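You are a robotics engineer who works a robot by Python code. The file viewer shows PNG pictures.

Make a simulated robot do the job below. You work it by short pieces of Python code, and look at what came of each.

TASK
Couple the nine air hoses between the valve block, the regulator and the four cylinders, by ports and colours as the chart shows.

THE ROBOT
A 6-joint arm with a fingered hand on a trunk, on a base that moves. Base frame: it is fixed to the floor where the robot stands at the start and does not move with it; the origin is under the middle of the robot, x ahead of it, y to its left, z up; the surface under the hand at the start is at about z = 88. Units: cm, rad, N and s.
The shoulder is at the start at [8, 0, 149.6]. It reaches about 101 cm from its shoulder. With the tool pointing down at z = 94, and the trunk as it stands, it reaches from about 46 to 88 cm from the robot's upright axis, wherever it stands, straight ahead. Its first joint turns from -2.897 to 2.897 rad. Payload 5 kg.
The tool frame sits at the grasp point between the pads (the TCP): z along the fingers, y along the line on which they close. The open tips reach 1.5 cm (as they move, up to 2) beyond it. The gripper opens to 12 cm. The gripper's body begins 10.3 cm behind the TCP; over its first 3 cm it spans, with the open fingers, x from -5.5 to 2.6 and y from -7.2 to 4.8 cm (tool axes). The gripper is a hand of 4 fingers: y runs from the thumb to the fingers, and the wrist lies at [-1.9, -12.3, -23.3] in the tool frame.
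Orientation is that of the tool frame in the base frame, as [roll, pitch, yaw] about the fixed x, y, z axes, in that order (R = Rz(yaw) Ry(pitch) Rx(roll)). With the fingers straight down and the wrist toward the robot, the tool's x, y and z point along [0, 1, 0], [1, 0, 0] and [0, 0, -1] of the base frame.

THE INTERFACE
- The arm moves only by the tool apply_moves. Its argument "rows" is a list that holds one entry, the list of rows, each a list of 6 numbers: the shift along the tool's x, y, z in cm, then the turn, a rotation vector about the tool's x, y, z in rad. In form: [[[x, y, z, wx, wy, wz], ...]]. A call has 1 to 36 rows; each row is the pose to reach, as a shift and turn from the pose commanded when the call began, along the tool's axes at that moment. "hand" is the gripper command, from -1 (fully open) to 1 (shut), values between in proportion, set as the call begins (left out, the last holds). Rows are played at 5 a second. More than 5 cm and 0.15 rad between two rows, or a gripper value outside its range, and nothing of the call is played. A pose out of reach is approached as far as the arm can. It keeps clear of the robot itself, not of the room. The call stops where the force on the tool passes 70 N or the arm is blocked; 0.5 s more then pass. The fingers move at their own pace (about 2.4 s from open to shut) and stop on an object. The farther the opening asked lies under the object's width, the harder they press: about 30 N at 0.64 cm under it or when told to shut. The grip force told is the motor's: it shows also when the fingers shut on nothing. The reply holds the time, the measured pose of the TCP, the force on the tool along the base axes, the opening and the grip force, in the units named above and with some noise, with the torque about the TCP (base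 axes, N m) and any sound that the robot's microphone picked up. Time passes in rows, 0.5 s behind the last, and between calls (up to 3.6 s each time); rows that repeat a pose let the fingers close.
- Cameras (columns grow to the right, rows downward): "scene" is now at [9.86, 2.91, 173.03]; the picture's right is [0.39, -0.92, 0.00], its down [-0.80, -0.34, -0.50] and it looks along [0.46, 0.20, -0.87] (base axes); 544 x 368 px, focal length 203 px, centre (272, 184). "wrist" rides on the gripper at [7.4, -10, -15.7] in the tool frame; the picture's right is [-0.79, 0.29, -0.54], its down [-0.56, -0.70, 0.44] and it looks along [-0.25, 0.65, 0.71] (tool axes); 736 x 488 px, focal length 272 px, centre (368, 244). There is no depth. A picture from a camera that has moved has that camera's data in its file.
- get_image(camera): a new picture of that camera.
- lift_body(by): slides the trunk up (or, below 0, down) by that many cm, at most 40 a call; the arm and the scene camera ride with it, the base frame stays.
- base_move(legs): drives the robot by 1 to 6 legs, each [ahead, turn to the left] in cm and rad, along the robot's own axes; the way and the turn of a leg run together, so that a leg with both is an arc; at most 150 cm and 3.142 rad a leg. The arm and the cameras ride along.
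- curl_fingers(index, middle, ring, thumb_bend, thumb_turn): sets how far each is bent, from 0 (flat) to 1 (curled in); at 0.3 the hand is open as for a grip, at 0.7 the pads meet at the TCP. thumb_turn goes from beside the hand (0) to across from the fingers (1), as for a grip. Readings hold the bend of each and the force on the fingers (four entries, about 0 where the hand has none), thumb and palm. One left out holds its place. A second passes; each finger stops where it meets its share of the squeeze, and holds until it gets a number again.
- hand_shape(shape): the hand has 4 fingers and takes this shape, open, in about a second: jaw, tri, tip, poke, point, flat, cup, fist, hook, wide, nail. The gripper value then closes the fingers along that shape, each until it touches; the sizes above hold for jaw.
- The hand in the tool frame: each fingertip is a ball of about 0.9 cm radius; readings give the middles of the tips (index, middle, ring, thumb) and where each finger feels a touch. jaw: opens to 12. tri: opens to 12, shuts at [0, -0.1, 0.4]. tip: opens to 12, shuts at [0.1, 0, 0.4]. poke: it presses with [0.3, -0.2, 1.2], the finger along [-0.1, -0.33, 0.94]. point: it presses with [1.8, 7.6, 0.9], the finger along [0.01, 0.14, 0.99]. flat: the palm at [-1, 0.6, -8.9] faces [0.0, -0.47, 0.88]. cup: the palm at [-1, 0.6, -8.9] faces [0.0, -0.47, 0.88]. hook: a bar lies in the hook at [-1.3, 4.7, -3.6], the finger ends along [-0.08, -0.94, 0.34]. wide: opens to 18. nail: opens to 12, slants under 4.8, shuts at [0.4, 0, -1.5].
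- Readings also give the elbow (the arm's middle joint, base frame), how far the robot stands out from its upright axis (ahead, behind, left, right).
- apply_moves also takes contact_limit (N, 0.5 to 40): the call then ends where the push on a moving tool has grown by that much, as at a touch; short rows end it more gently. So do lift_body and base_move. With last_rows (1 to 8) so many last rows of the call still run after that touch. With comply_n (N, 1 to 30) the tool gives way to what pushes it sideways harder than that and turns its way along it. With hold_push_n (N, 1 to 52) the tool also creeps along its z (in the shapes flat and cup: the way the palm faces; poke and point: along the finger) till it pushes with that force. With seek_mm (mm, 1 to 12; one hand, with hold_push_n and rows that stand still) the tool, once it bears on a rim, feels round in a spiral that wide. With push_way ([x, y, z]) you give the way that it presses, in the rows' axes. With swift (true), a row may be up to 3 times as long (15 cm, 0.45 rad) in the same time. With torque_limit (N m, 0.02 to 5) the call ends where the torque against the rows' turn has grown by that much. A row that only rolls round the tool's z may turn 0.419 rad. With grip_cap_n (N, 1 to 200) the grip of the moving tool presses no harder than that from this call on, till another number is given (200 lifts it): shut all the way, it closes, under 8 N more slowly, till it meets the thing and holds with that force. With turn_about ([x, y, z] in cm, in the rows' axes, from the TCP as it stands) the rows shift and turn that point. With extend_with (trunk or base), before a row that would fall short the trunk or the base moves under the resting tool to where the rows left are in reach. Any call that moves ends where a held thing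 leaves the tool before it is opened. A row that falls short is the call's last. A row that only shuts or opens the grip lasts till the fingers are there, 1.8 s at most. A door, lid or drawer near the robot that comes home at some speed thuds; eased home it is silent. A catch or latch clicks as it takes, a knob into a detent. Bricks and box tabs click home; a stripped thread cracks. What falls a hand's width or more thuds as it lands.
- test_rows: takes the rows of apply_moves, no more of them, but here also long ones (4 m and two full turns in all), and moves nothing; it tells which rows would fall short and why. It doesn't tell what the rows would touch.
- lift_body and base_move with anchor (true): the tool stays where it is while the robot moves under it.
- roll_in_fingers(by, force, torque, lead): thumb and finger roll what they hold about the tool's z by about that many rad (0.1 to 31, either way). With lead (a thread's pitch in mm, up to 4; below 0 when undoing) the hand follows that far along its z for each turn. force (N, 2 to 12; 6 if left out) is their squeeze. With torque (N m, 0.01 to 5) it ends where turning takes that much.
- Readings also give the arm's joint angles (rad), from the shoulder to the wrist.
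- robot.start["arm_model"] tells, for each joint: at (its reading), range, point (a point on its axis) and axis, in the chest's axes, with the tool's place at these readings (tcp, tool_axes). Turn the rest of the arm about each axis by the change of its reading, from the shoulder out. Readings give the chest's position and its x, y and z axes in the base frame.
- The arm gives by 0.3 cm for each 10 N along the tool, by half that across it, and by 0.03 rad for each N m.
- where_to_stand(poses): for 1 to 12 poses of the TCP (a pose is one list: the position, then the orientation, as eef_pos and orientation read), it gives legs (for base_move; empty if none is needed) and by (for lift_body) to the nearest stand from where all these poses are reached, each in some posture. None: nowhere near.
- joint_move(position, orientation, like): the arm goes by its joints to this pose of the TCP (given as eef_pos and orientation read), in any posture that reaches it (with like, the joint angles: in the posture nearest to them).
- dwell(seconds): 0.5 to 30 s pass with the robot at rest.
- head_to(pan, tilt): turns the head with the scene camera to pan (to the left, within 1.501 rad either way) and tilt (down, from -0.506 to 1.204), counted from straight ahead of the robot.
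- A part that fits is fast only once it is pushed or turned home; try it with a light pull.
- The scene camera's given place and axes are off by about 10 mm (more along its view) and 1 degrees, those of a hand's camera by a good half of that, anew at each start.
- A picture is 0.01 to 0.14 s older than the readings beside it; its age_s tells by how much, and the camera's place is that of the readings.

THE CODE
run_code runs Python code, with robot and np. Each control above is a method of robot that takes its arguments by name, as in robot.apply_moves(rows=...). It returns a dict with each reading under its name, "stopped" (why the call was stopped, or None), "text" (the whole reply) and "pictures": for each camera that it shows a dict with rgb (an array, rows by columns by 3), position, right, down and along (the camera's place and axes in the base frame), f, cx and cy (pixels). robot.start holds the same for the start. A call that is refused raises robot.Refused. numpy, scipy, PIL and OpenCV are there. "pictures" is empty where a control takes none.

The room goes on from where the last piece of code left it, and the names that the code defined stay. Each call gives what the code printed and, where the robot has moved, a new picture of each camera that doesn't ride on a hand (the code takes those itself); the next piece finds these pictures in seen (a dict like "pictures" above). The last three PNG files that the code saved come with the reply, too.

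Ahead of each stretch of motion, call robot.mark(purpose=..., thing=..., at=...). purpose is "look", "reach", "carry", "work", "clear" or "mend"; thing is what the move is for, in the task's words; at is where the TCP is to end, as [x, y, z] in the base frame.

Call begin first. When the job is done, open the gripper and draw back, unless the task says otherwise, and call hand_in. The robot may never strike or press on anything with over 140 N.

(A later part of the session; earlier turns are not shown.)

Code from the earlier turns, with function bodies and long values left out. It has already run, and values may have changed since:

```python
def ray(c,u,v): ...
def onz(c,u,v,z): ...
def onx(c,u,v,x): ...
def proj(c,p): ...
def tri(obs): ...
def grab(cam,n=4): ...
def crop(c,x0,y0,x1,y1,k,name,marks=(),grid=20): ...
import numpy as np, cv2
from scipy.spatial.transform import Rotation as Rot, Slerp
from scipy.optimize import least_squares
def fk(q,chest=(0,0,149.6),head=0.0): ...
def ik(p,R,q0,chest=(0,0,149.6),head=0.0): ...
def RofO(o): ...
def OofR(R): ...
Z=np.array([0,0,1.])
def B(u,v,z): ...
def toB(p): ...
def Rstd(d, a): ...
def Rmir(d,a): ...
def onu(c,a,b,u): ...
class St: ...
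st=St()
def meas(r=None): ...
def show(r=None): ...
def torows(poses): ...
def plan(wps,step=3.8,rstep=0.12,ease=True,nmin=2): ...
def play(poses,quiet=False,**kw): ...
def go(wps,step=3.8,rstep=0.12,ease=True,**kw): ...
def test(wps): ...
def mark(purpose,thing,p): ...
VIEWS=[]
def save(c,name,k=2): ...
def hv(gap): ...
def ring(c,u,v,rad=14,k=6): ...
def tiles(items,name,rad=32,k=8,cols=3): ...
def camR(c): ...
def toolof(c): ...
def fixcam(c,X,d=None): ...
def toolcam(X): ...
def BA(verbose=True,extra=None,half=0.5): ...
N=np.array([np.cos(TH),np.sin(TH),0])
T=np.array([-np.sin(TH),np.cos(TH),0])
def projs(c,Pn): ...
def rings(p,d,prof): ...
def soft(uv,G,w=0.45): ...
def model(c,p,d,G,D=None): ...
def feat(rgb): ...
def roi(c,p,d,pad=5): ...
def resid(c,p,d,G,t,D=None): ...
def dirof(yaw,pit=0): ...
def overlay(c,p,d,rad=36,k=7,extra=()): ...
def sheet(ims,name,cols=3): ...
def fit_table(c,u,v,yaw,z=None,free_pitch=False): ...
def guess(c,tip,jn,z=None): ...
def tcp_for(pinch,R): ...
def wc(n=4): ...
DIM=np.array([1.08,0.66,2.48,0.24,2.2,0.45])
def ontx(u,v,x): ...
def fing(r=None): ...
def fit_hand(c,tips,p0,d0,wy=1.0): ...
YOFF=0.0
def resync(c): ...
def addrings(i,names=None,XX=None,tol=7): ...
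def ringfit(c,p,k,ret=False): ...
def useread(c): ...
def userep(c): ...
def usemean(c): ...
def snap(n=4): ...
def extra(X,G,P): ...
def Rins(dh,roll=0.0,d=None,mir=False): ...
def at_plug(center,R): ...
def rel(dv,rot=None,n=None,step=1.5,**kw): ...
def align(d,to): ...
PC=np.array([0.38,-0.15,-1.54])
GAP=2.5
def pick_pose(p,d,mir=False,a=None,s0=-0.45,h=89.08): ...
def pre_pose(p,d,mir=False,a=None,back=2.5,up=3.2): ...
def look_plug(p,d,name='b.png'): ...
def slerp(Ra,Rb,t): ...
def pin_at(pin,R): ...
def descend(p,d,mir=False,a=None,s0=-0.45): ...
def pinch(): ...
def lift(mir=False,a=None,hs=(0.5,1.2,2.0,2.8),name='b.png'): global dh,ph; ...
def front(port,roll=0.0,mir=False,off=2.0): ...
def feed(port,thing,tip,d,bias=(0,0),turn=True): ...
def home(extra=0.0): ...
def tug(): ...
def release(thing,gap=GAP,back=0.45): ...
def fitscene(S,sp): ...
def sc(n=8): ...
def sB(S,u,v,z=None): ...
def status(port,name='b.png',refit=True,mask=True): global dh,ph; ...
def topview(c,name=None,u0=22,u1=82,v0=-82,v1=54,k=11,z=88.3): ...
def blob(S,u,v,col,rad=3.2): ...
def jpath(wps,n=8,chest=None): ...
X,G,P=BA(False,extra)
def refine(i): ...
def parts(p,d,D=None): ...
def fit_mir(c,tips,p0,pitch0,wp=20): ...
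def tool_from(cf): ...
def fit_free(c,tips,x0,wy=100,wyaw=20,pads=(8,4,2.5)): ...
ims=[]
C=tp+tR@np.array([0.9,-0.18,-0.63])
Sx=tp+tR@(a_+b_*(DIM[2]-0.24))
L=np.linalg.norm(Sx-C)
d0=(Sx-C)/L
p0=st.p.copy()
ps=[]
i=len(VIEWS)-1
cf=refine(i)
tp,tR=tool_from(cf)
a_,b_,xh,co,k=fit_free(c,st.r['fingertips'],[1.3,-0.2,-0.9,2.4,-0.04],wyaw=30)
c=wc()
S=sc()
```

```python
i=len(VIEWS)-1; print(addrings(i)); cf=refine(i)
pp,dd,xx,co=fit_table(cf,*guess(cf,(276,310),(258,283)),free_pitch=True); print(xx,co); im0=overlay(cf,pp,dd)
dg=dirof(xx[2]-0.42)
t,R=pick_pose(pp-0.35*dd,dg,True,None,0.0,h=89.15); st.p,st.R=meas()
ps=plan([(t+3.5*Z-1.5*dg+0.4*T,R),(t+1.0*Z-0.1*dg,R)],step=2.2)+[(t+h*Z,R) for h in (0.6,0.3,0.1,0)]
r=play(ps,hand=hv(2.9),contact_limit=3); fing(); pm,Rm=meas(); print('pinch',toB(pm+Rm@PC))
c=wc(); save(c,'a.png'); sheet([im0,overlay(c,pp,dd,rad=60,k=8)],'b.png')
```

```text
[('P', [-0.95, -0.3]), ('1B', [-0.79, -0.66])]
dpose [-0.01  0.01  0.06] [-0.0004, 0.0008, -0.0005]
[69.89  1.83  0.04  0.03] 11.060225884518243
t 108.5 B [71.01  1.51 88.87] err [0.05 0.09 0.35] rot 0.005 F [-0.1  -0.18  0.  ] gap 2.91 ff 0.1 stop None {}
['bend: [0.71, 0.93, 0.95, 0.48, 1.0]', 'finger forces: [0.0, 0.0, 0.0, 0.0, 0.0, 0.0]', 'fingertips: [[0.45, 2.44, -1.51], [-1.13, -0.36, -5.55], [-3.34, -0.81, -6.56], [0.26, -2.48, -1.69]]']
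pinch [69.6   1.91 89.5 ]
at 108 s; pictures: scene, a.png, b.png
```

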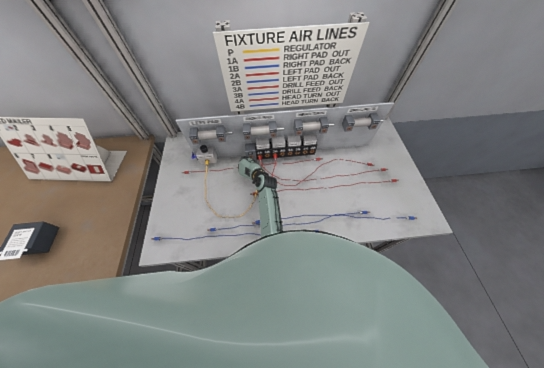

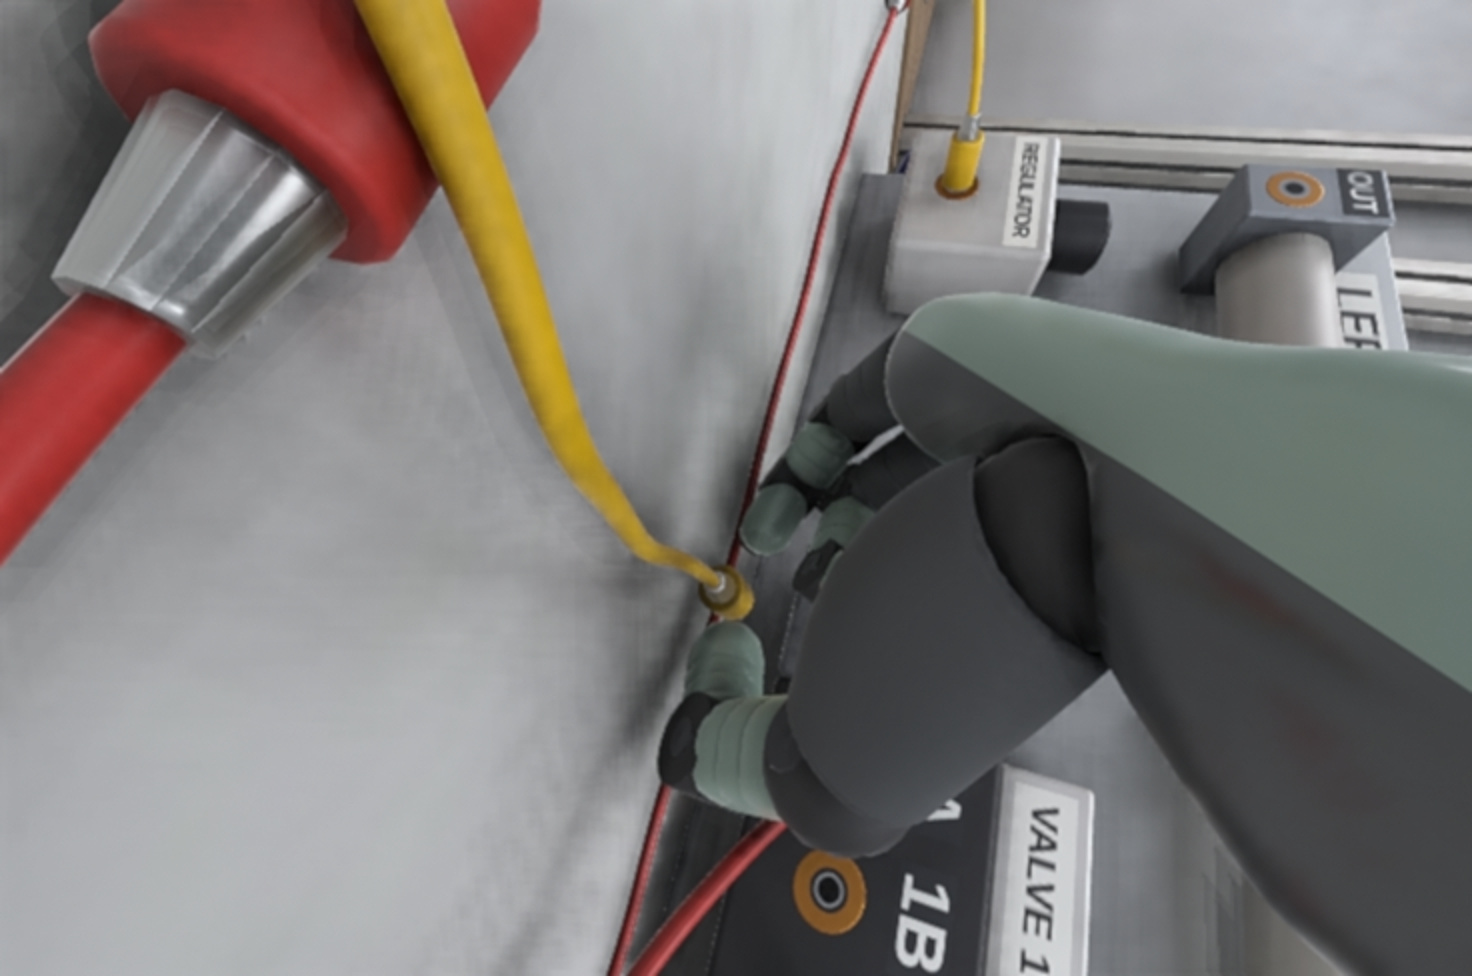

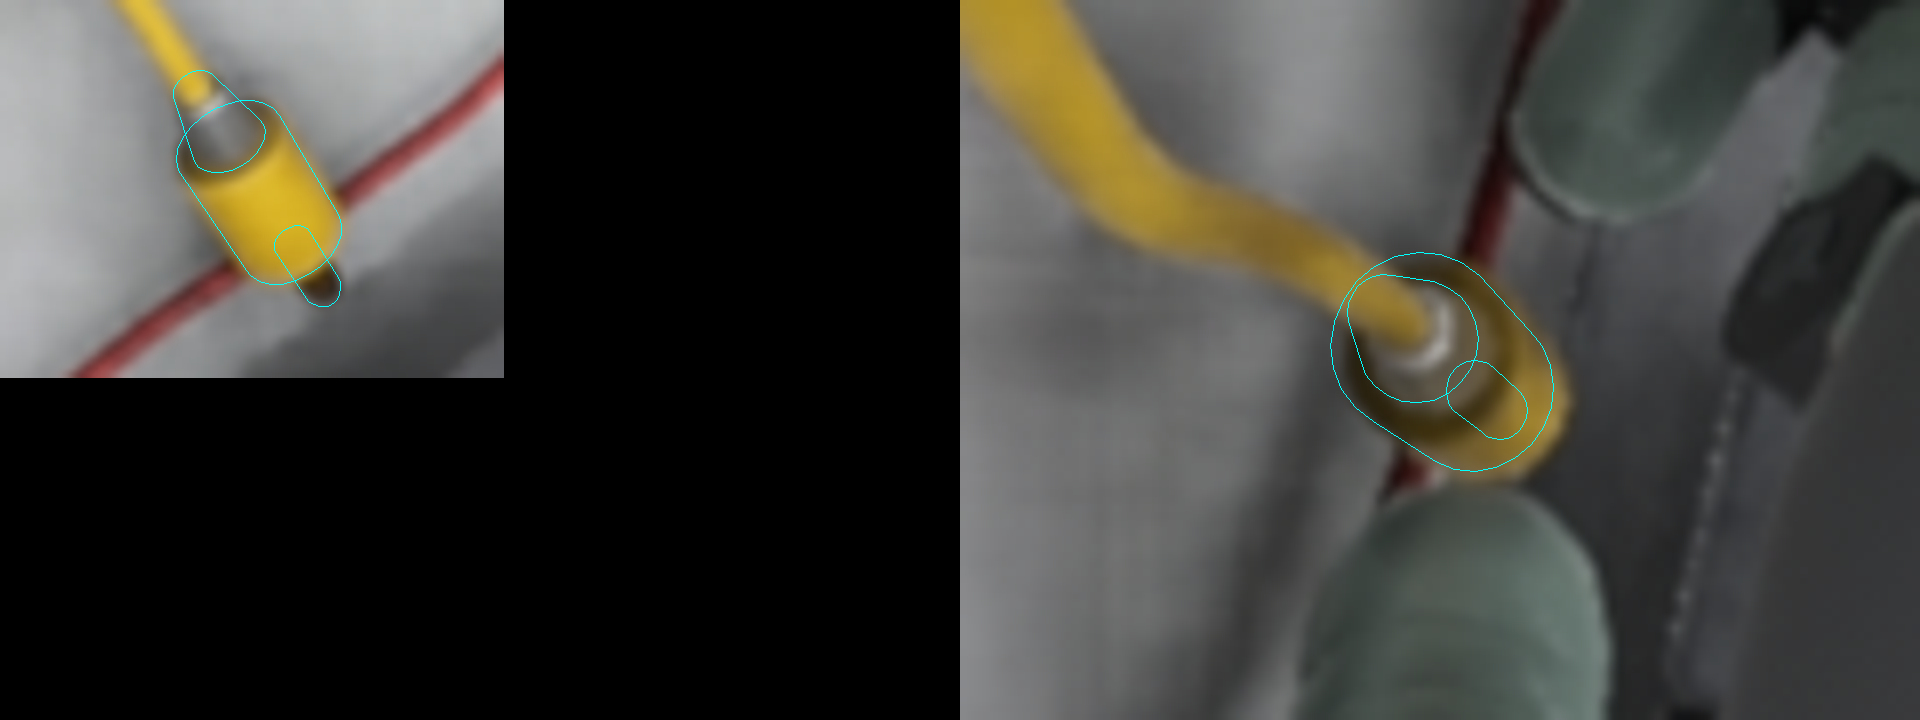

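```python
st.p,st.R=meas(); dn=[float(x) for x in st.R.T@(-Z)]
q=st.p-0.4*Z
r=play([(q,st.R)]*5,hand=1,grip_cap_n=5,hold_push_n=3,push_way=dn); fing(); pm,Rm=meas(); print('pinch',toB(pm+Rm@PC),'moment',toB(r['moment']))
c=snap(); a_,b_,xh,co,k=fit_free(c,st.r['fingertips'],[0.46,-0.26,-0.95,2.24,0.1],wyaw=3); print(xh,co); im0=overlay(k,a_,b_,rad=40,k=10)
r=play([(st.p,st.R)]*5,hand=1,grip_cap_n=20,hold_push_n=3,push_way=dn); fing(); pm,Rm=meas(); print('pinch',toB(pm+Rm@PC),'moment',toB(r['moment']))
c=snap(); a_,b_,xh,co,k=fit_free(c,st.r['fingertips'],xh,wyaw=3); print(xh,co); sheet([im0,overlay(k,a_,b_,rad=40,k=10)],'b.png')
```

```text
t 110.0 B [71.13  1.53 88.42] err [0. 0. 0.] rot 0.000 F [0.35 1.06 4.1 ] gap 1.04 ff 5.2 stop None {}
['bend: [0.74, 0.95, 0.97, 0.48, 1.0]', 'finger forces: [5.2, 0.1, 0.0, 0.0, 2.2, 0.0]', 'fingertips: [[0.49, 1.13, -1.52], [-1.18, -0.51, -6.04], [-3.26, -0.85, -6.99], [0.32, -1.7, -1.81]]', 'touch: [[0.71, 0.59, -0.8], -, -, [0.68, -0.89, -1.54]]']
pinch [69.72  1.92 89.04] moment [ 0.01  0.06 -0.02]
[ 0.67 -0.24 -1.26  2.23  0.14] 2.1970126849332305
t 111.2 B [70.98  1.78 88.6 ] err [0. 0. 0.] rot 0.000 F [-0.72  1.19  2.2 ] gap 0.52 ff 20.2 stop None {}
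['bend: [0.74, 1.0, 1.0, 0.48, 1.0]', 'finger forces: [19.6, 0.0, 0.2, 0.1, 16.9, 0.0]', 'fingertips: [[0.65, 1.09, -1.41], [-1.14, -0.2, -7.0], [-3.44, -0.47, -7.74], [0.19, -1.54, -1.78]]', 'touch: [[0.48, 0.49, -0.73], -, -, [0.36, -0.87, -1.01]]']
pinch [69.57  2.18 89.23] moment [ 0.03 -0.01  0.03]
[ 0.7  -0.17 -1.    2.21  0.09] 1.8625814557814484
at 111 s; pictures: scene, b.png
```

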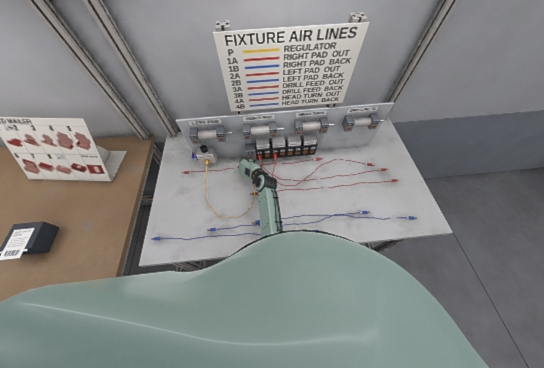

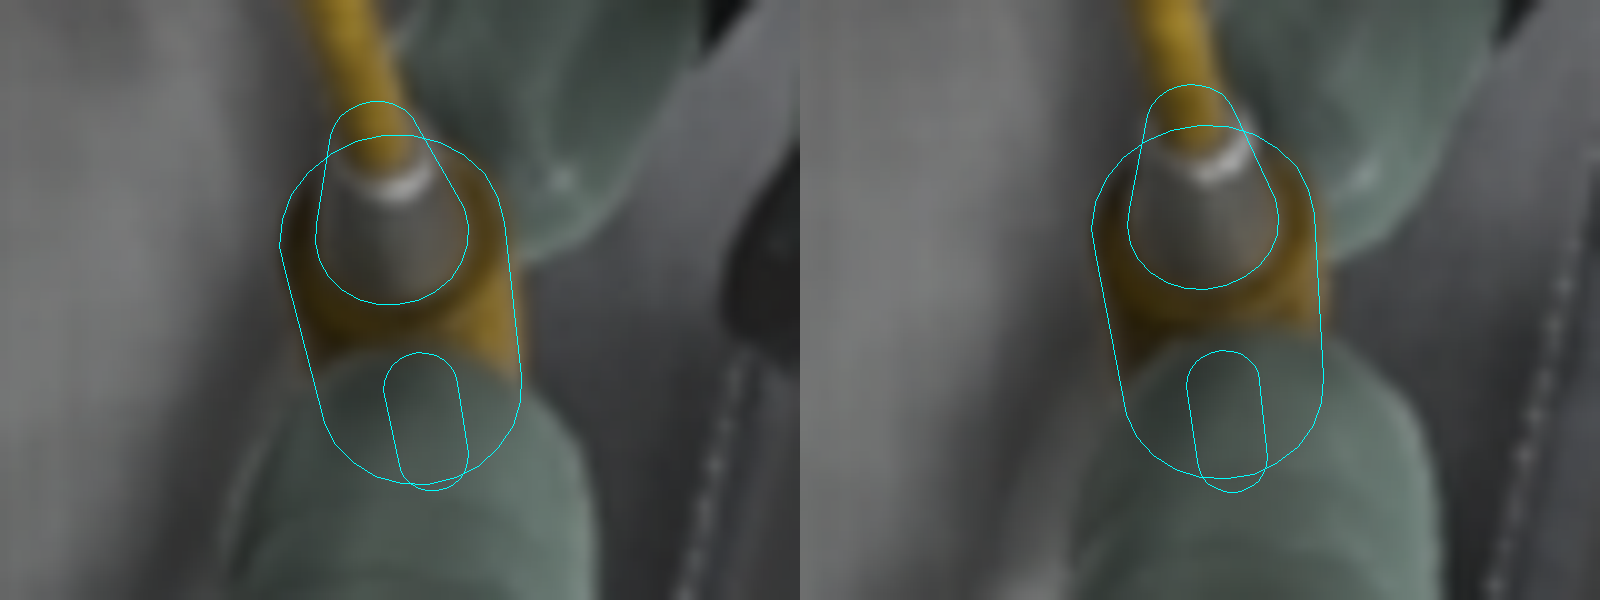

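```python
ph,dh=a_,b_; R0=st.R; c0=st.p+st.R@ph
f=front('P',-0.42,True,off=2.5)
mark('carry','yellow hose to port P',f[0]+3.9*N)
r=go([at_plug(c0+1.2*Z-0.6*N+0.5*T,R0),at_plug(B(66,4.3,93),slerp(R0,f[1],0.5)),f],step=2.2,rstep=0.1); fing()
def status_m(port,x0,name='b.png',wyaw=3):
    global ph,dh
    c=snap(6); i=len(VIEWS)-1; o=addrings(i); print(o); cf=refine(i) if o else fixcam(c,X); tp,tR=tool_from(cf)
    ph,dh,xh,co,k=fit_free(c,st.r['fingertips'],x0,wyaw=wyaw,pads=(5,3,2.5)); tip=tp+tR@(ph+dh*DIM[2])
    print('hand',xh,round(co,1),'tip-port',toB(tip-P[port]),'dir',toB(tR@dh)); sheet([overlay(k,ph,dh,rad=40,k=12)],name)
    return c,tip,tR@dh,xh
c,tip,d,xh=status_m('P',xh)
for wyaw,y0 in ((100,-0.04),(100,0.04),(100,0.1)):
    a_,b_,x2,co,k=fit_free(c,st.r['fingertips'],np.r_[xh[:4],y0],wyaw=wyaw,pads=(2.5,)); print(x2,round(co,2),a_+b_*DIM[2])
```

```text
t 113.3 B [69.32  2.47 93.33] err [ 0.11 -0.2  -0.1 ] rot 0.005 F [0.73 0.51 0.4 ] gap 0.57 ff 8.7 stop None {}
['bend: [0.75, 1.0, 1.0, 0.48, 1.0]', 'finger forces: [7.8, 0.0, 0.0, 0.0, 7.8, 0.1]', 'fingertips: [[0.66, 1.02, -1.34], [-1.07, -0.15, -7.0], [-3.34, -0.38, -7.76], [0.34, -1.63, -1.68]]', 'touch: [[0.58, 0.41, -1.13], -, -, [0.51, -0.83, -1.17]]']
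[('1B', [1.18, 1.48])]
dpose [-0.02  0.   -0.08] [0.0009, -0.0007, 0.0008]
hand [ 0.79 -0.25 -1.01  2.19  0.05] 9.2 tip-port [-2.44 -0.3  -0.16] dir [ 1.   -0.05  0.01]
[ 0.68 -0.25 -0.86  2.23 -0.04] 10.03 [-0.83 -0.35  1.1 ]
[ 0.78 -0.25 -1.    2.19  0.04] 9.22 [-0.66 -0.16  1.01]
[ 0.88 -0.25 -1.13  2.17  0.1 ] 9.36 [-0.5  -0.01  0.91]
at 113 s; pictures: scene, b.png
```

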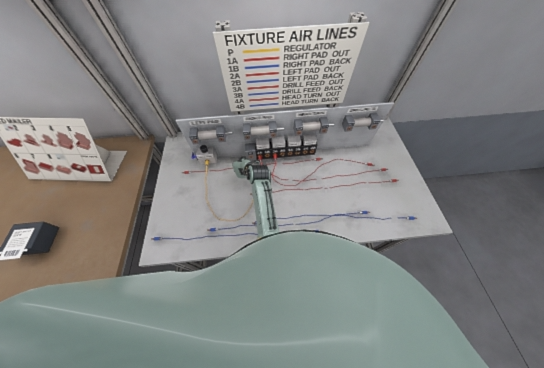

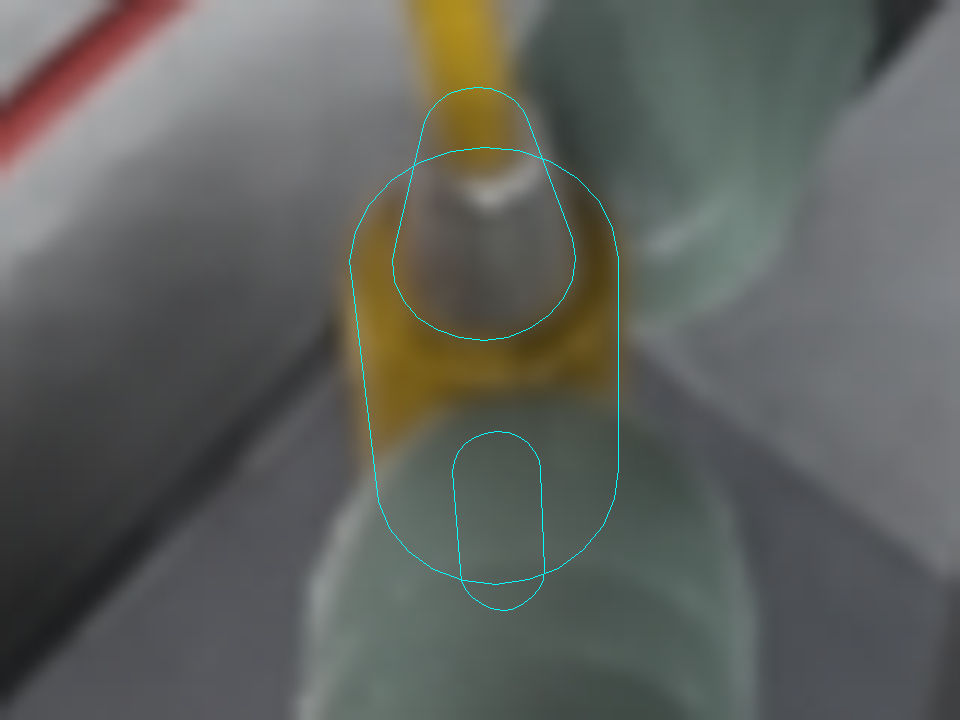

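```python
print(len(VIEWS))
cand=[i for i in range(32,len(VIEWS))]
for i in cand: print(i,toB(VIEWS[i]['tp']))
i4=[i for i in cand if abs(toB(VIEWS[i]['tp'])[2]-98.16)<0.1][0]
cf4=refine(i4); pp,dd,xx,co=fit_table(cf4,55.15,2.2,1.56,free_pitch=True); print(xx,co)
cn=refine(len(VIEWS)-1)
sheet([overlay(cf4,pp,dd,rad=55,k=8),overlay(cn,P['1A']-1.2*N,N,rad=55,k=8),overlay(cf4,P['2A']-1.2*N,N,rad=55,k=8),overlay(cf4,P['1A']-1.2*N,N,rad=55,k=8)],'b.png',cols=2)
```

```text
44
32 [ 50.24 -25.94  91.78]
33 [ 50.54 -28.17  88.52]
34 [ 50.53 -28.02  88.53]
35 [ 50.49 -27.85  91.06]
36 [69.13  2.52 93.09]
37 [72.16  2.75 93.04]
38 [72.44  2.91 93.44]
39 [65.36  4.75 98.16]
40 [71.01  1.51 88.87]
41 [71.13  1.53 88.42]
42 [70.98  1.78 88.6 ]
43 [69.32  2.47 93.33]
dpose [-0.01  0.01  0.06] [-0.0004, 0.0008, -0.0005]
[54.89  2.13  1.58  0.04] 26.377820664183243
dpose [-0.02  0.   -0.08] [0.0009, -0.0007, 0.0008]
at 113 s; pictures: b.png
```

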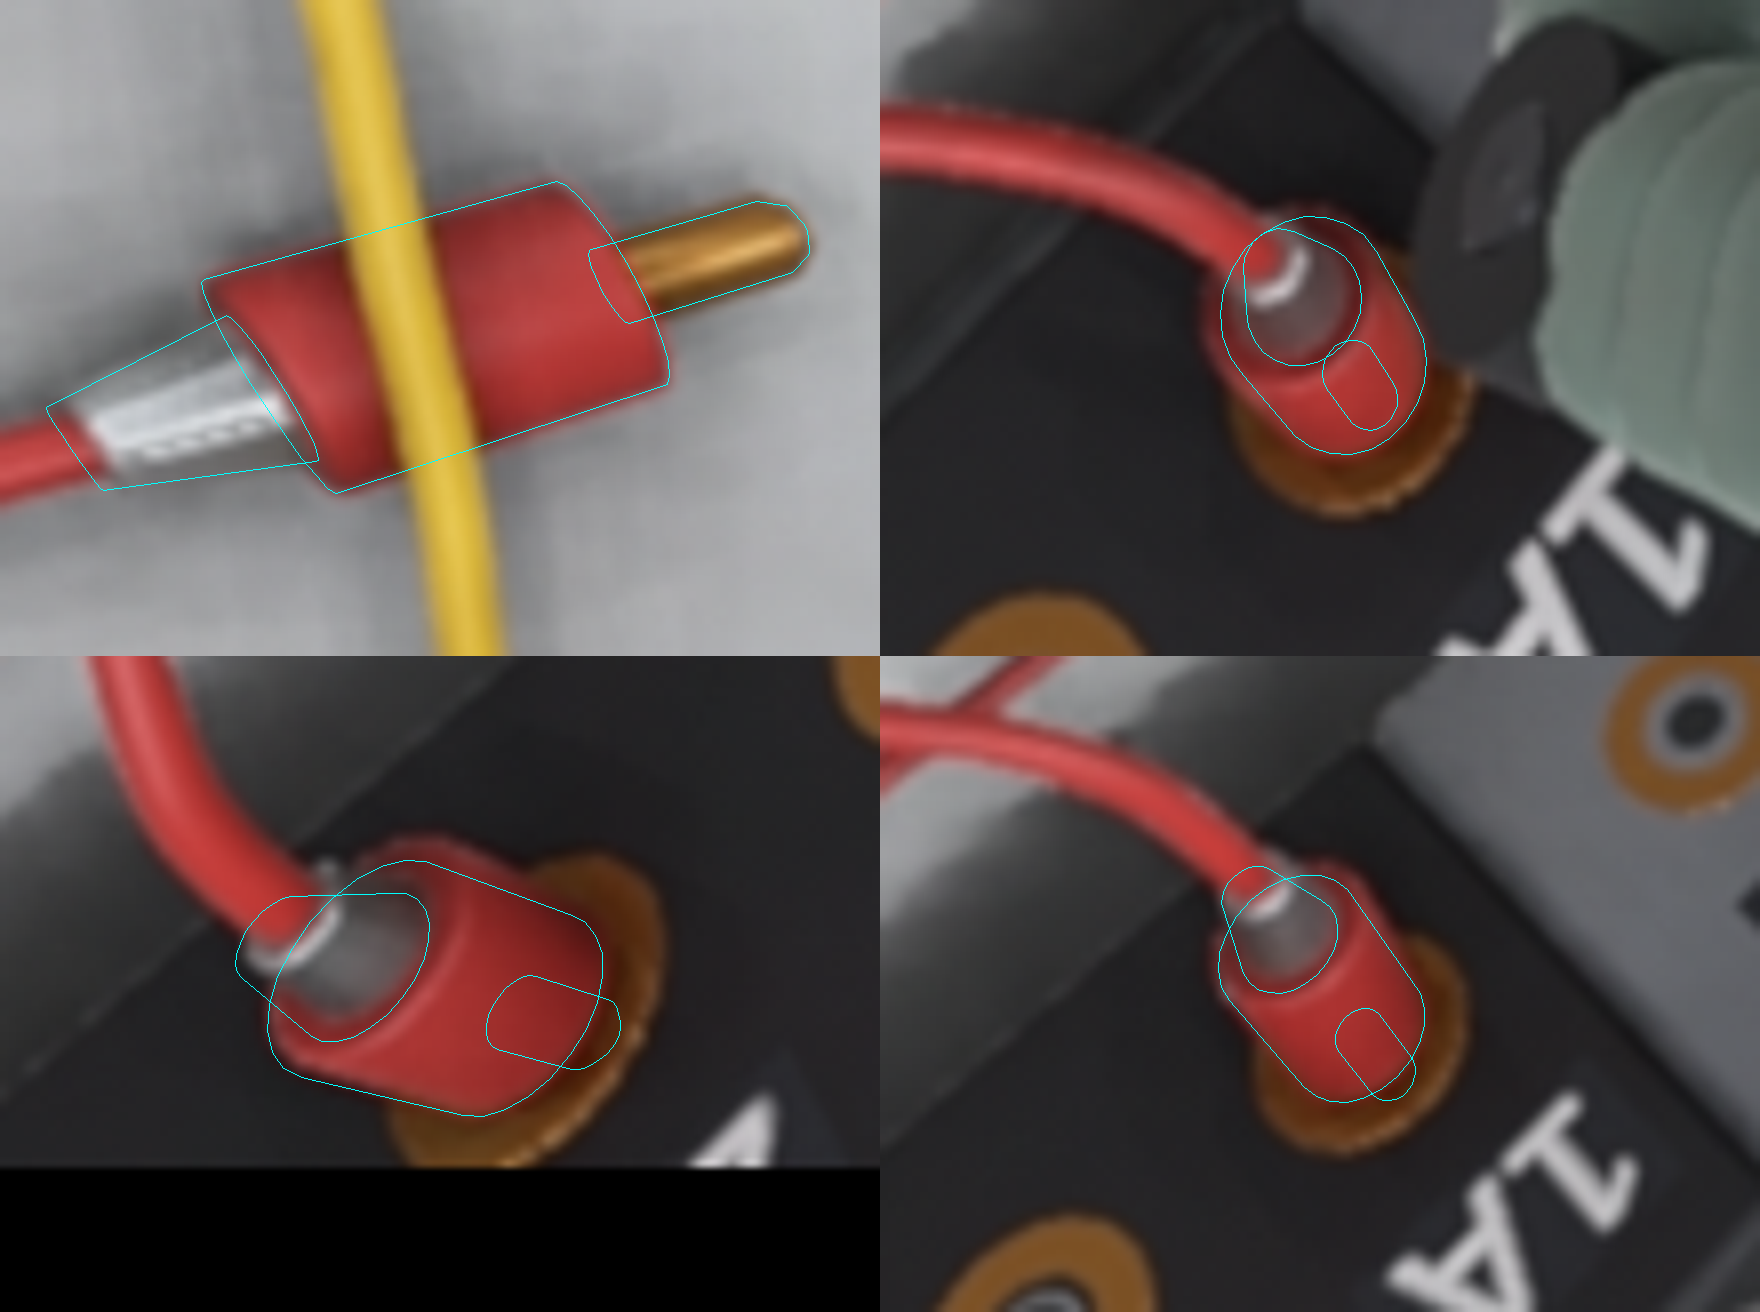

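```python
DIM=np.array([1.09,0.67,2.49,0.24,2.09,0.45])
def parts(p,d,D=None):
    h,rb,tp,rs,jn,rf=DIM if D is None else D
    return (rings(p,d,[(-h,rb),(h,rb)]),rings(p,d,[(h,rs),(tp-rs,rs),(tp-rs*.3,rs*.71),(tp,rs*.1)]),rings(p,d,[(-jn,0.28),(-h,rf)]))
for i in (35,36,43):
    a_,b_,x2,co,k=fit_free(VIEWS[i],VIEWS[i]['tips'],[0.6,-0.25,-0.9,2.24,-0.03],wyaw=3,pads=(5,3,2.5)); print(i,x2,round(co,2),a_+b_*DIM[2])
ph,dh,xh,co,k=fit_free(VIEWS[43],VIEWS[43]['tips'],[0.6,-0.25,-0.9,2.24,-0.03],wyaw=25,pads=(5,3,2.5)); print(xh)
tp,tR=tool_from(refine(43)); tip=tp+tR@(ph+dh*DIM[2]); d=tR@dh; print(toB(tip-P['P']),toB(d))
def feed(port,thing,tip,d,bias=(0,0),turn=True,to=0.9,lim=4):
    e=toB(tip-P[port]); st.p,st.R=meas(); lat=(-e[1]+bias[0])*T+(-e[2]+bias[1])*Z
    R=align(d,N)@st.R if turn else st.R; t0=st.p+st.R@(ph+dh*DIM[2]); base=t0+lat-e[0]*N-R@(ph+dh*DIM[2])
    mark('work',thing,base+1.4*N)
    ss=[s for s in (-1.5,-1.0,-0.55) if s>e[0]+0.3]+[s for s in (-0.3,-0.05,0.2,0.45,0.7,0.9) if s<=to+1e-6]
    r=play([(base+s*N,R) for s in ss],contact_limit=lim)
    pm,Rm=meas(); depth=(pm-base)@N; print('depth %.2f'%depth); st.base=base; return depth
dep=feed('P','yellow hose into port P',tip,d,bias=(0.03,0.0),to=0.45); fing()
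c,tip,d,xh=status_m('P',xh,wyaw=10)
```

```text
35 [ 0.15 -0.26 -0.58  2.36 -0.26] 6.45 [-1.56 -0.9   1.11]
36 [ 0.51 -0.26 -0.9   2.29 -0.08] 8.13 [-1.11 -0.46  0.98]
43 [ 0.68 -0.25 -0.86  2.22 -0.04] 8.22 [-0.83 -0.35  1.11]
[ 0.69 -0.25 -0.88  2.22 -0.03]
dpose [-0.02  0.   -0.08] [0.0009, -0.0007, 0.0008]
[-2.29 -0.46 -0.01] [ 0.99 -0.11  0.06]
t 115.1 B [71.8   2.98 93.54] err [-0.21  0.18  0.12] rot 0.006 F [-1.39 -1.29  0.3 ] gap 0.61 ff 9.0 stop None {}
depth 0.24
['bend: [0.75, 1.0, 1.0, 0.48, 1.0]', 'finger forces: [7.1, 0.0, 0.0, 0.0, 8.0, 0.0]', 'fingertips: [[0.6, 0.94, -1.48], [-1.07, -0.15, -7.0], [-3.34, -0.38, -7.76], [0.33, -1.65, -1.66]]', 'touch: [[0.68, 0.45, -1.01], -, -, [0.49, -1.01, -0.9]]']
[('1B', [1.95, -1.37])]
dpose [-0.01 -0.08 -0.01] [-0.0006, -0.0009, 0.0003]
hand [ 0.98 -0.3  -1.09  2.23  0.03] 8.6 tip-port [0.09 0.13 0.02] dir [ 1.    0.06 -0.02]
at 115 s; pictures: scene, b.png
```

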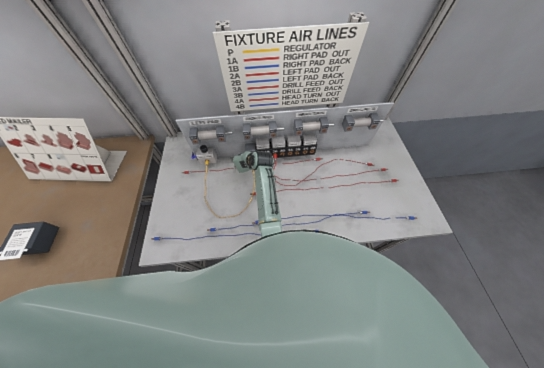

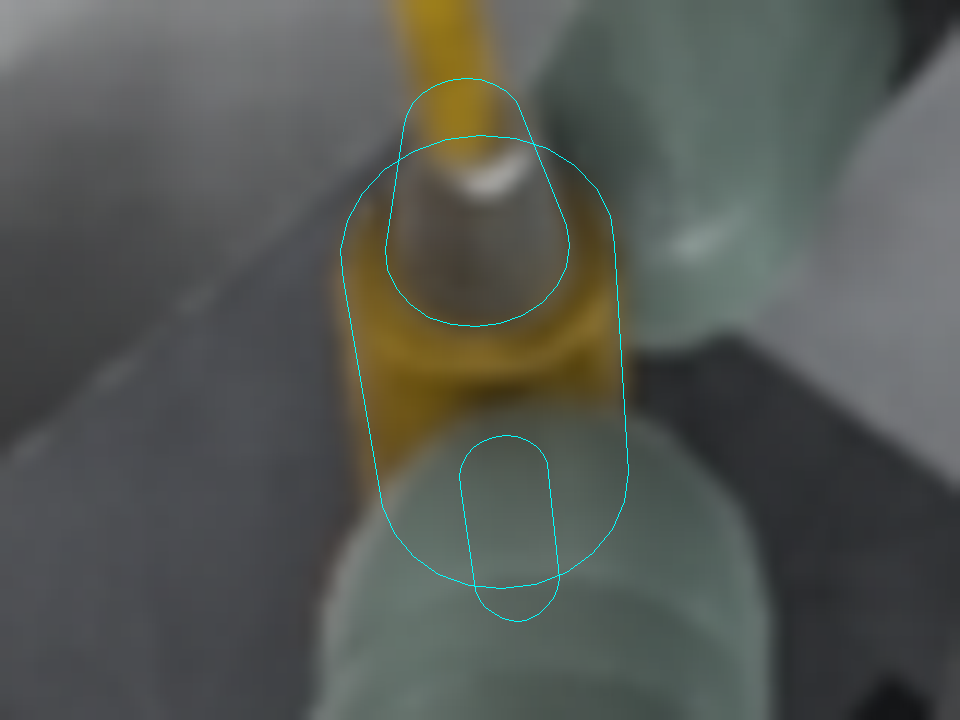

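```python
q=st.p-0.22*T
r=play([(st.p-0.11*T,st.R),(q,st.R),(q,st.R),(q,st.R)]); fing(); print('mean',toB(r['mean force']))
c,tip,d,xh=status_m('P',xh,wyaw=10)
```

```text
t 116.1 B [71.88  2.7  93.51] err [-0.12  0.11  0.09] rot 0.006 F [-0.16  0.54 -1.3 ] gap 0.61 ff 9.3 stop None {}
['bend: [0.75, 1.0, 1.0, 0.48, 1.0]', 'finger forces: [7.4, 0.1, 0.1, 0.0, 6.2, 0.1]', 'fingertips: [[0.6, 0.94, -1.48], [-1.07, -0.15, -7.0], [-3.34, -0.38, -7.76], [0.33, -1.65, -1.66]]', 'touch: [[0.62, 0.34, -0.65], -, -, [0.69, -1.08, -0.87]]']
mean [ 0.14  1.18 -1.16]
[('1B', [0.56, 0.81])]
dpose [-0.02  0.   -0.04] [0.0004, -0.0003, 0.0003]
hand [ 1.01 -0.3  -1.    2.31  0.08] 6.8 tip-port [0.1  0.11 0.03] dir [0.99 0.14 0.03]
at 116 s; pictures: scene, b.png
```

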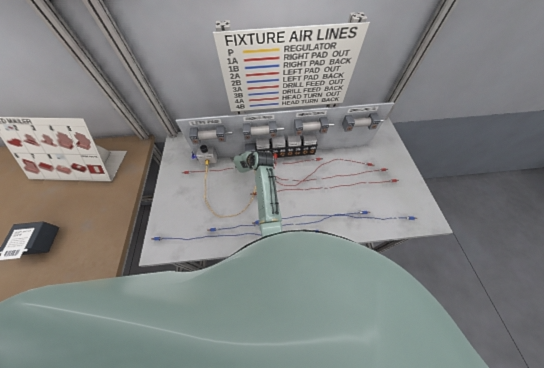

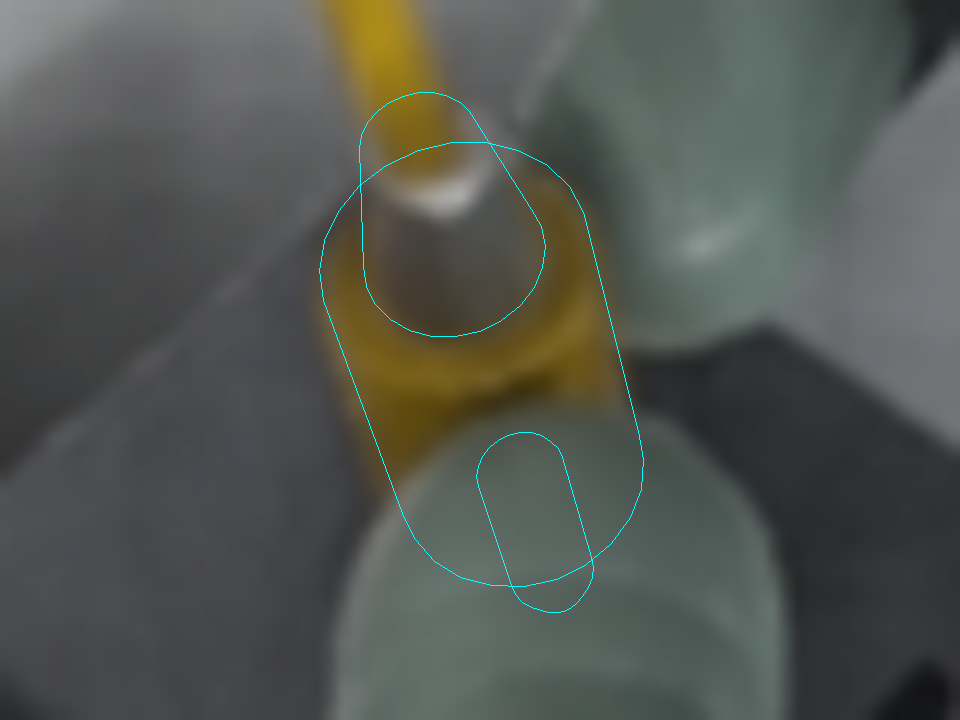

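```python
q=st.p+0.13*T
r=play([(q,st.R)]*4+[(q+s*N,st.R) for s in (0.15,0.3,0.45,0.6)],hand=1,grip_cap_n=30); fing()
c,tip,d,xh=status_m('P',xh,wyaw=10)
```

```text
t 118.2 B [72.15  2.78 93.4 ] err [-0.46  0.07 -0.02] rot 0.009 F [-5.62 -0.69  0.  ] gap 0.39 ff 30.0 stop None {}
['bend: [0.75, 1.0, 1.0, 0.48, 1.0]', 'finger forces: [25.2, 0.1, 0.0, 0.1, 26.2, 0.0]', 'fingertips: [[0.56, 0.97, -1.34], [-1.11, -0.26, -6.89], [-3.34, -0.38, -7.76], [0.38, -1.55, -1.63]]', 'touch: [[0.84, 0.42, -0.63], -, -, [0.89, -0.9, -0.71]]']
[('1B', [0.07, 0.08])]
dpose [-0. -0. -0.] [0.0, -0.0, 0.0]
hand [ 1.12 -0.24 -0.71  2.43 -0.06] 9.7 tip-port [0.43 0.02 0.14] dir [0.98 0.06 0.19]
at 118 s; pictures: scene, b.png
```

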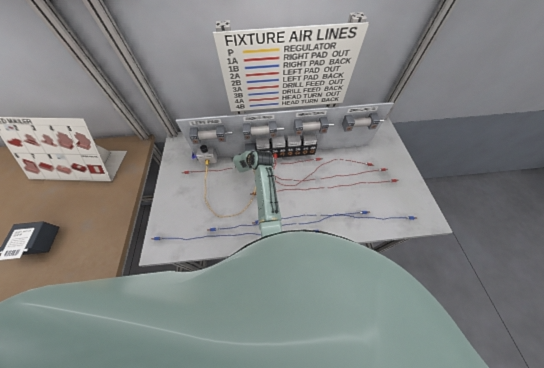

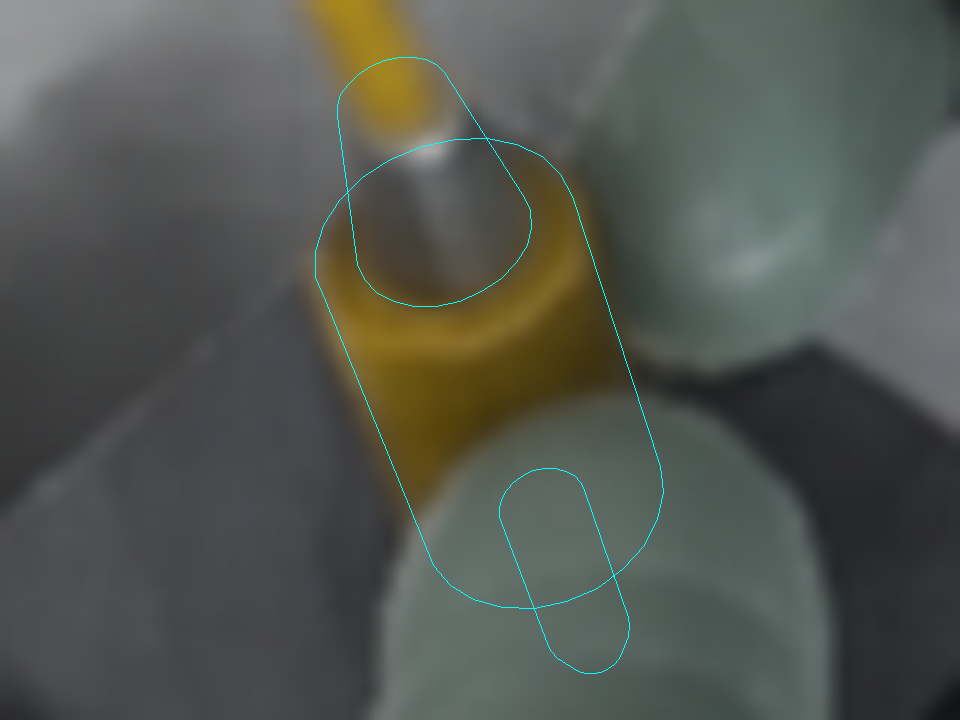

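```python
i=len(VIEWS)-1; tp,tR=tool_from(refine(i)); cen=tp+tR@ph; dcur=tR@dh; print(toB(cen-P['P']),toB(dcur))
mark('mend','yellow hose at port P',st.p-0.9*Z-0.8*N)
r=play([(st.p-0.4*N,st.R)]*4,hand=hv(2.1)); fing()
c,tip,d,xh=status_m('P',xh,wyaw=5)
```

```text
dpose [-0. -0. -0.] [0.0, -0.0, 0.0]
[-2.01 -0.14 -0.33] [0.98 0.06 0.19]
t 119.5 B [72.17  2.77 93.39] err [-0.03  0.05 -0.03] rot 0.009 F [-0.37 -0.26 -0.6 ] gap 2.18 ff 0.1 stop None {}
['bend: [0.72, 0.95, 0.97, 0.48, 1.0]', 'finger forces: [0.0, 0.1, 0.1, 0.0, 0.0, 0.1]', 'fingertips: [[0.41, 2.07, -1.42], [-1.21, -0.29, -5.91], [-3.32, -0.66, -6.89], [0.35, -2.12, -1.61]]']
[('1B', [-0.18, 0.37])]
dpose [-0.    0.01 -0.01] [0.0002, 0.0001, 0.0]
hand [ 0.95  0.02 -0.46  2.37 -0.05] 14.1 tip-port [ 0.82  0.23 -0.16] dir [0.99 0.05 0.14]
at 119 s; pictures: scene, b.png
```

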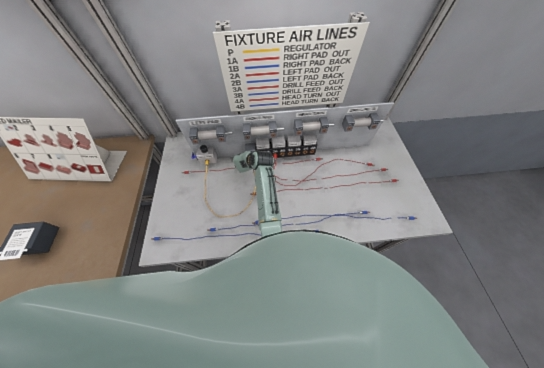

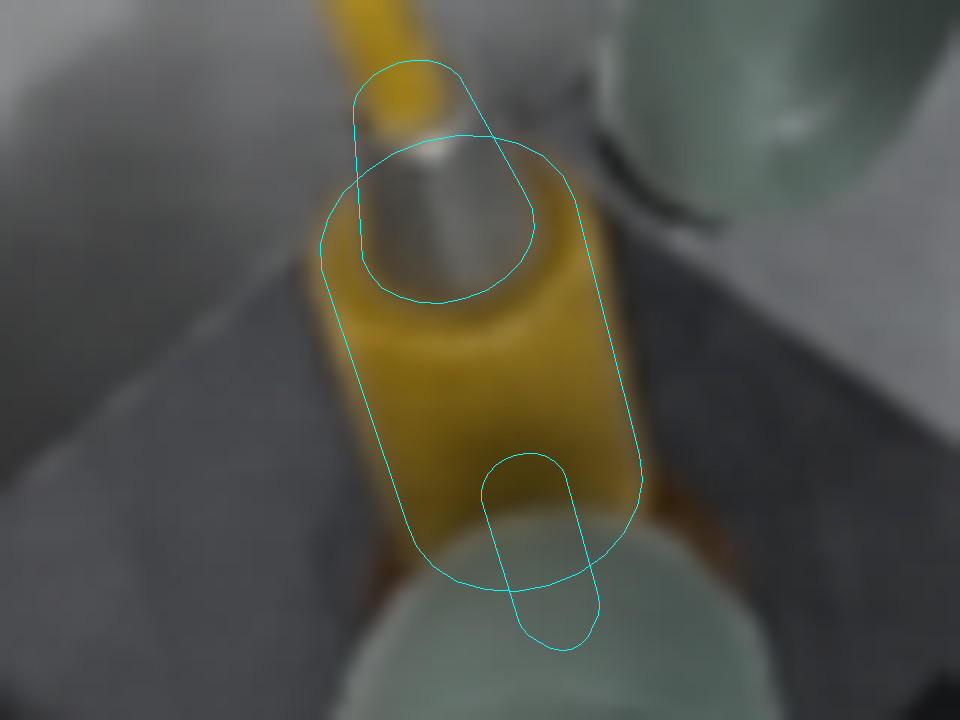

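```python
tp,tR=tool_from(refine(len(VIEWS)-1)); st.p,st.R=meas()
Rn=Rot.from_rotvec(-0.12*N).as_matrix()@st.R
pin=cen-0.55*dcur; dv=pin-(tp+tR@PC); print(toB(dv))
q=st.p+st.R@PC+dv-Rn@PC
r=go([(q,Rn)],step=0.6); fing()
r=play([(st.p,st.R)]*5,hand=1,grip_cap_n=30); fing()
c,tip,d,xh=status_m('P',[0.1,-0.25,-1.1,2.4,-0.04],wyaw=10)
```

```text
dpose [-0.    0.01 -0.01] [0.0002, 0.0001, 0.0]
[-0.39 -0.54 -1.03]
t 120.7 B [71.76  2.06 92.28] err [-0.02 -0.09 -0.1 ] rot 0.011 F [ 0.12 -0.41 -0.3 ] gap 2.16 ff 0.1 stop None {}
['bend: [0.72, 0.93, 0.95, 0.48, 1.0]', 'finger forces: [0.0, 0.0, 0.0, 0.0, 0.0, 0.1]', 'fingertips: [[0.41, 2.07, -1.42], [-1.16, -0.41, -5.59], [-3.31, -0.74, -6.61], [0.35, -2.12, -1.61]]']
t 122.9 B [71.74  2.06 92.26] err [-0.04 -0.09 -0.12] rot 0.010 F [-1.32 -0.53 -0.1 ] gap 0.75 ff 13.8 stop None {}
['bend: [0.75, 1.0, 1.0, 0.48, 1.0]', 'finger forces: [11.1, 0.1, 0.1, 0.0, 11.5, 0.0]', 'fingertips: [[0.67, 0.99, -1.41], [-1.23, -0.27, -6.89], [-3.24, -0.61, -7.8], [0.25, -1.63, -1.68]]', 'touch: [[0.44, 0.47, -1.71], -, -, [0.19, -0.98, -1.86]]']
[('1B', [-1.29, 0.01])]
dpose [0.02 0.04 0.03] [0.0, 0.0006, -0.0004]
hand [-0.33 -0.27 -1.56  2.51 -0.17] 11.0 tip-port [0.21 0.08 0.86] dir [0.95 0.02 0.32]
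at 123 s; pictures: scene, b.png
```

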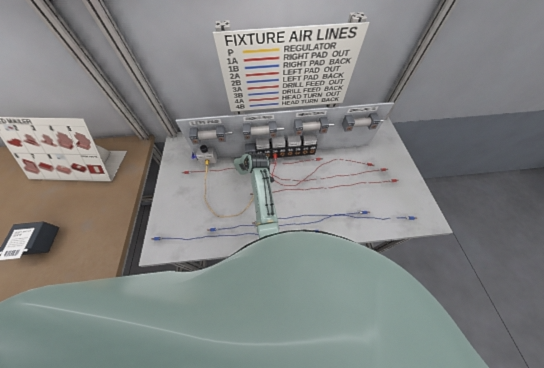

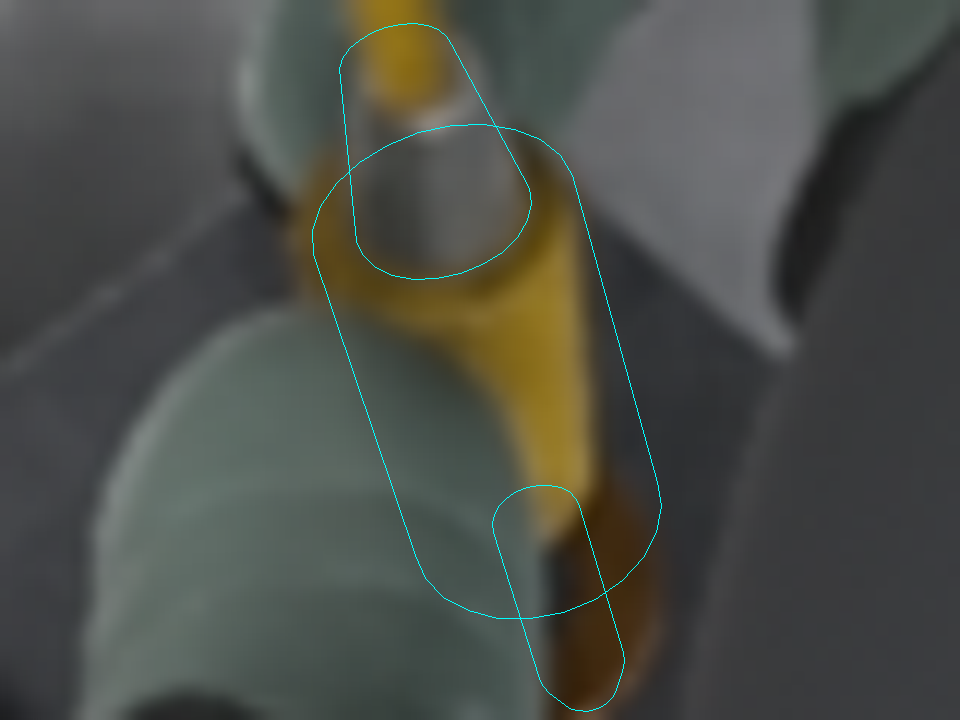

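```python
i=len(VIEWS)-1; cf=refine(i); tp,tR=tool_from(cf)
kk=dict(c); kk['rgb']=c['rgb'].copy(); a=kk['rgb'].astype(int); kk['rgb'][(a[...,0]>a[...,2]+15)&(a[...,1]<0.62*a[...,0])]=20
a_,b_,x2,co,k=fit_free(kk,st.r['fingertips'],[-0.2,-0.25,-1.4,2.2,-0.04],wyaw=15,pads=(5,3,2.5)); print(x2,co,'tip',toB(tp+tR@(a_+b_*DIM[2])-P['P']),'cen',toB(tp+tR@a_-P['P']),toB(tR@b_),'pinch',toB(tp+tR@(np.array([.46,-.3,-1.55]))-P['P']))
k['rgb']=c['rgb']; sheet([overlay(k,a_,b_,rad=45,k=11,extra=[tR.T@(x-tp) for x in rings(P['P'],N,[(0,1.04)])[::2]])],'b.png')
```

```text
dpose [0.02 0.04 0.03] [0.0, 0.0006, -0.0004]
[-0.3  -0.27 -1.68  2.53 -0.13] 12.631656791176097 tip [0.09 0.22 0.88] cen [-2.27  0.04  0.11] [0.95 0.07 0.31] pinch [-2.62 -0.34 -0.45]
at 123 s; pictures: b.png
```

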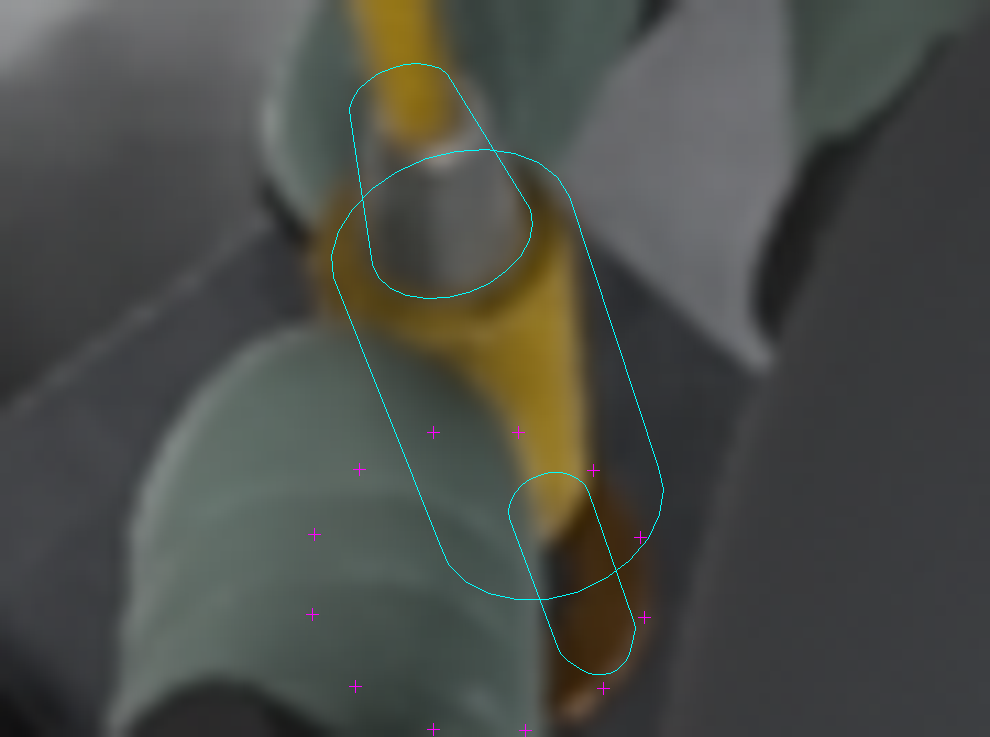

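```python
up=0.51*T+0.86*Z; p0=st.p.copy()
mark('work','yellow hose into port P',p0+1.3*N)
r=play([(p0+s*N+0.25*s*up,st.R) for s in (0.2,0.4,0.6,0.8,1.0)],hand=1,grip_cap_n=30); fing()
def pic_m(port,name='b.png'):
    c=snap(); cf=fixcam(c,X); tp,tR=toolof(c)
    print('pinch-port',toB(tp+tR@PC-P[port]))
    sheet([overlay(cf,P[port]-1.2*N,N,rad=50,k=10,extra=list(rings(P[port],N,[(0,1.04)])[::2]))],name); return c
c=pic_m('P')
```

```text
t 124.2 B [72.32  2.16 92.36] err [-0.46 -0.12 -0.23] rot 0.009 F [-5.48 -1.68 -2.6 ] gap 0.76 ff 30.5 stop None {}
['bend: [0.75, 1.0, 1.0, 0.48, 1.0]', 'finger forces: [26.8, 0.0, 0.0, 0.1, 24.9, 0.1]', 'fingertips: [[0.69, 0.92, -1.58], [-1.23, -0.27, -6.89], [-3.4, -0.5, -7.85], [0.31, -1.52, -1.82]]', 'touch: [[0.28, 0.46, -1.59], -, -, [0.18, -0.85, -1.86]]']
pinch-port [-1.91 -0.2  -0.46]
at 124 s; pictures: scene, b.png
```

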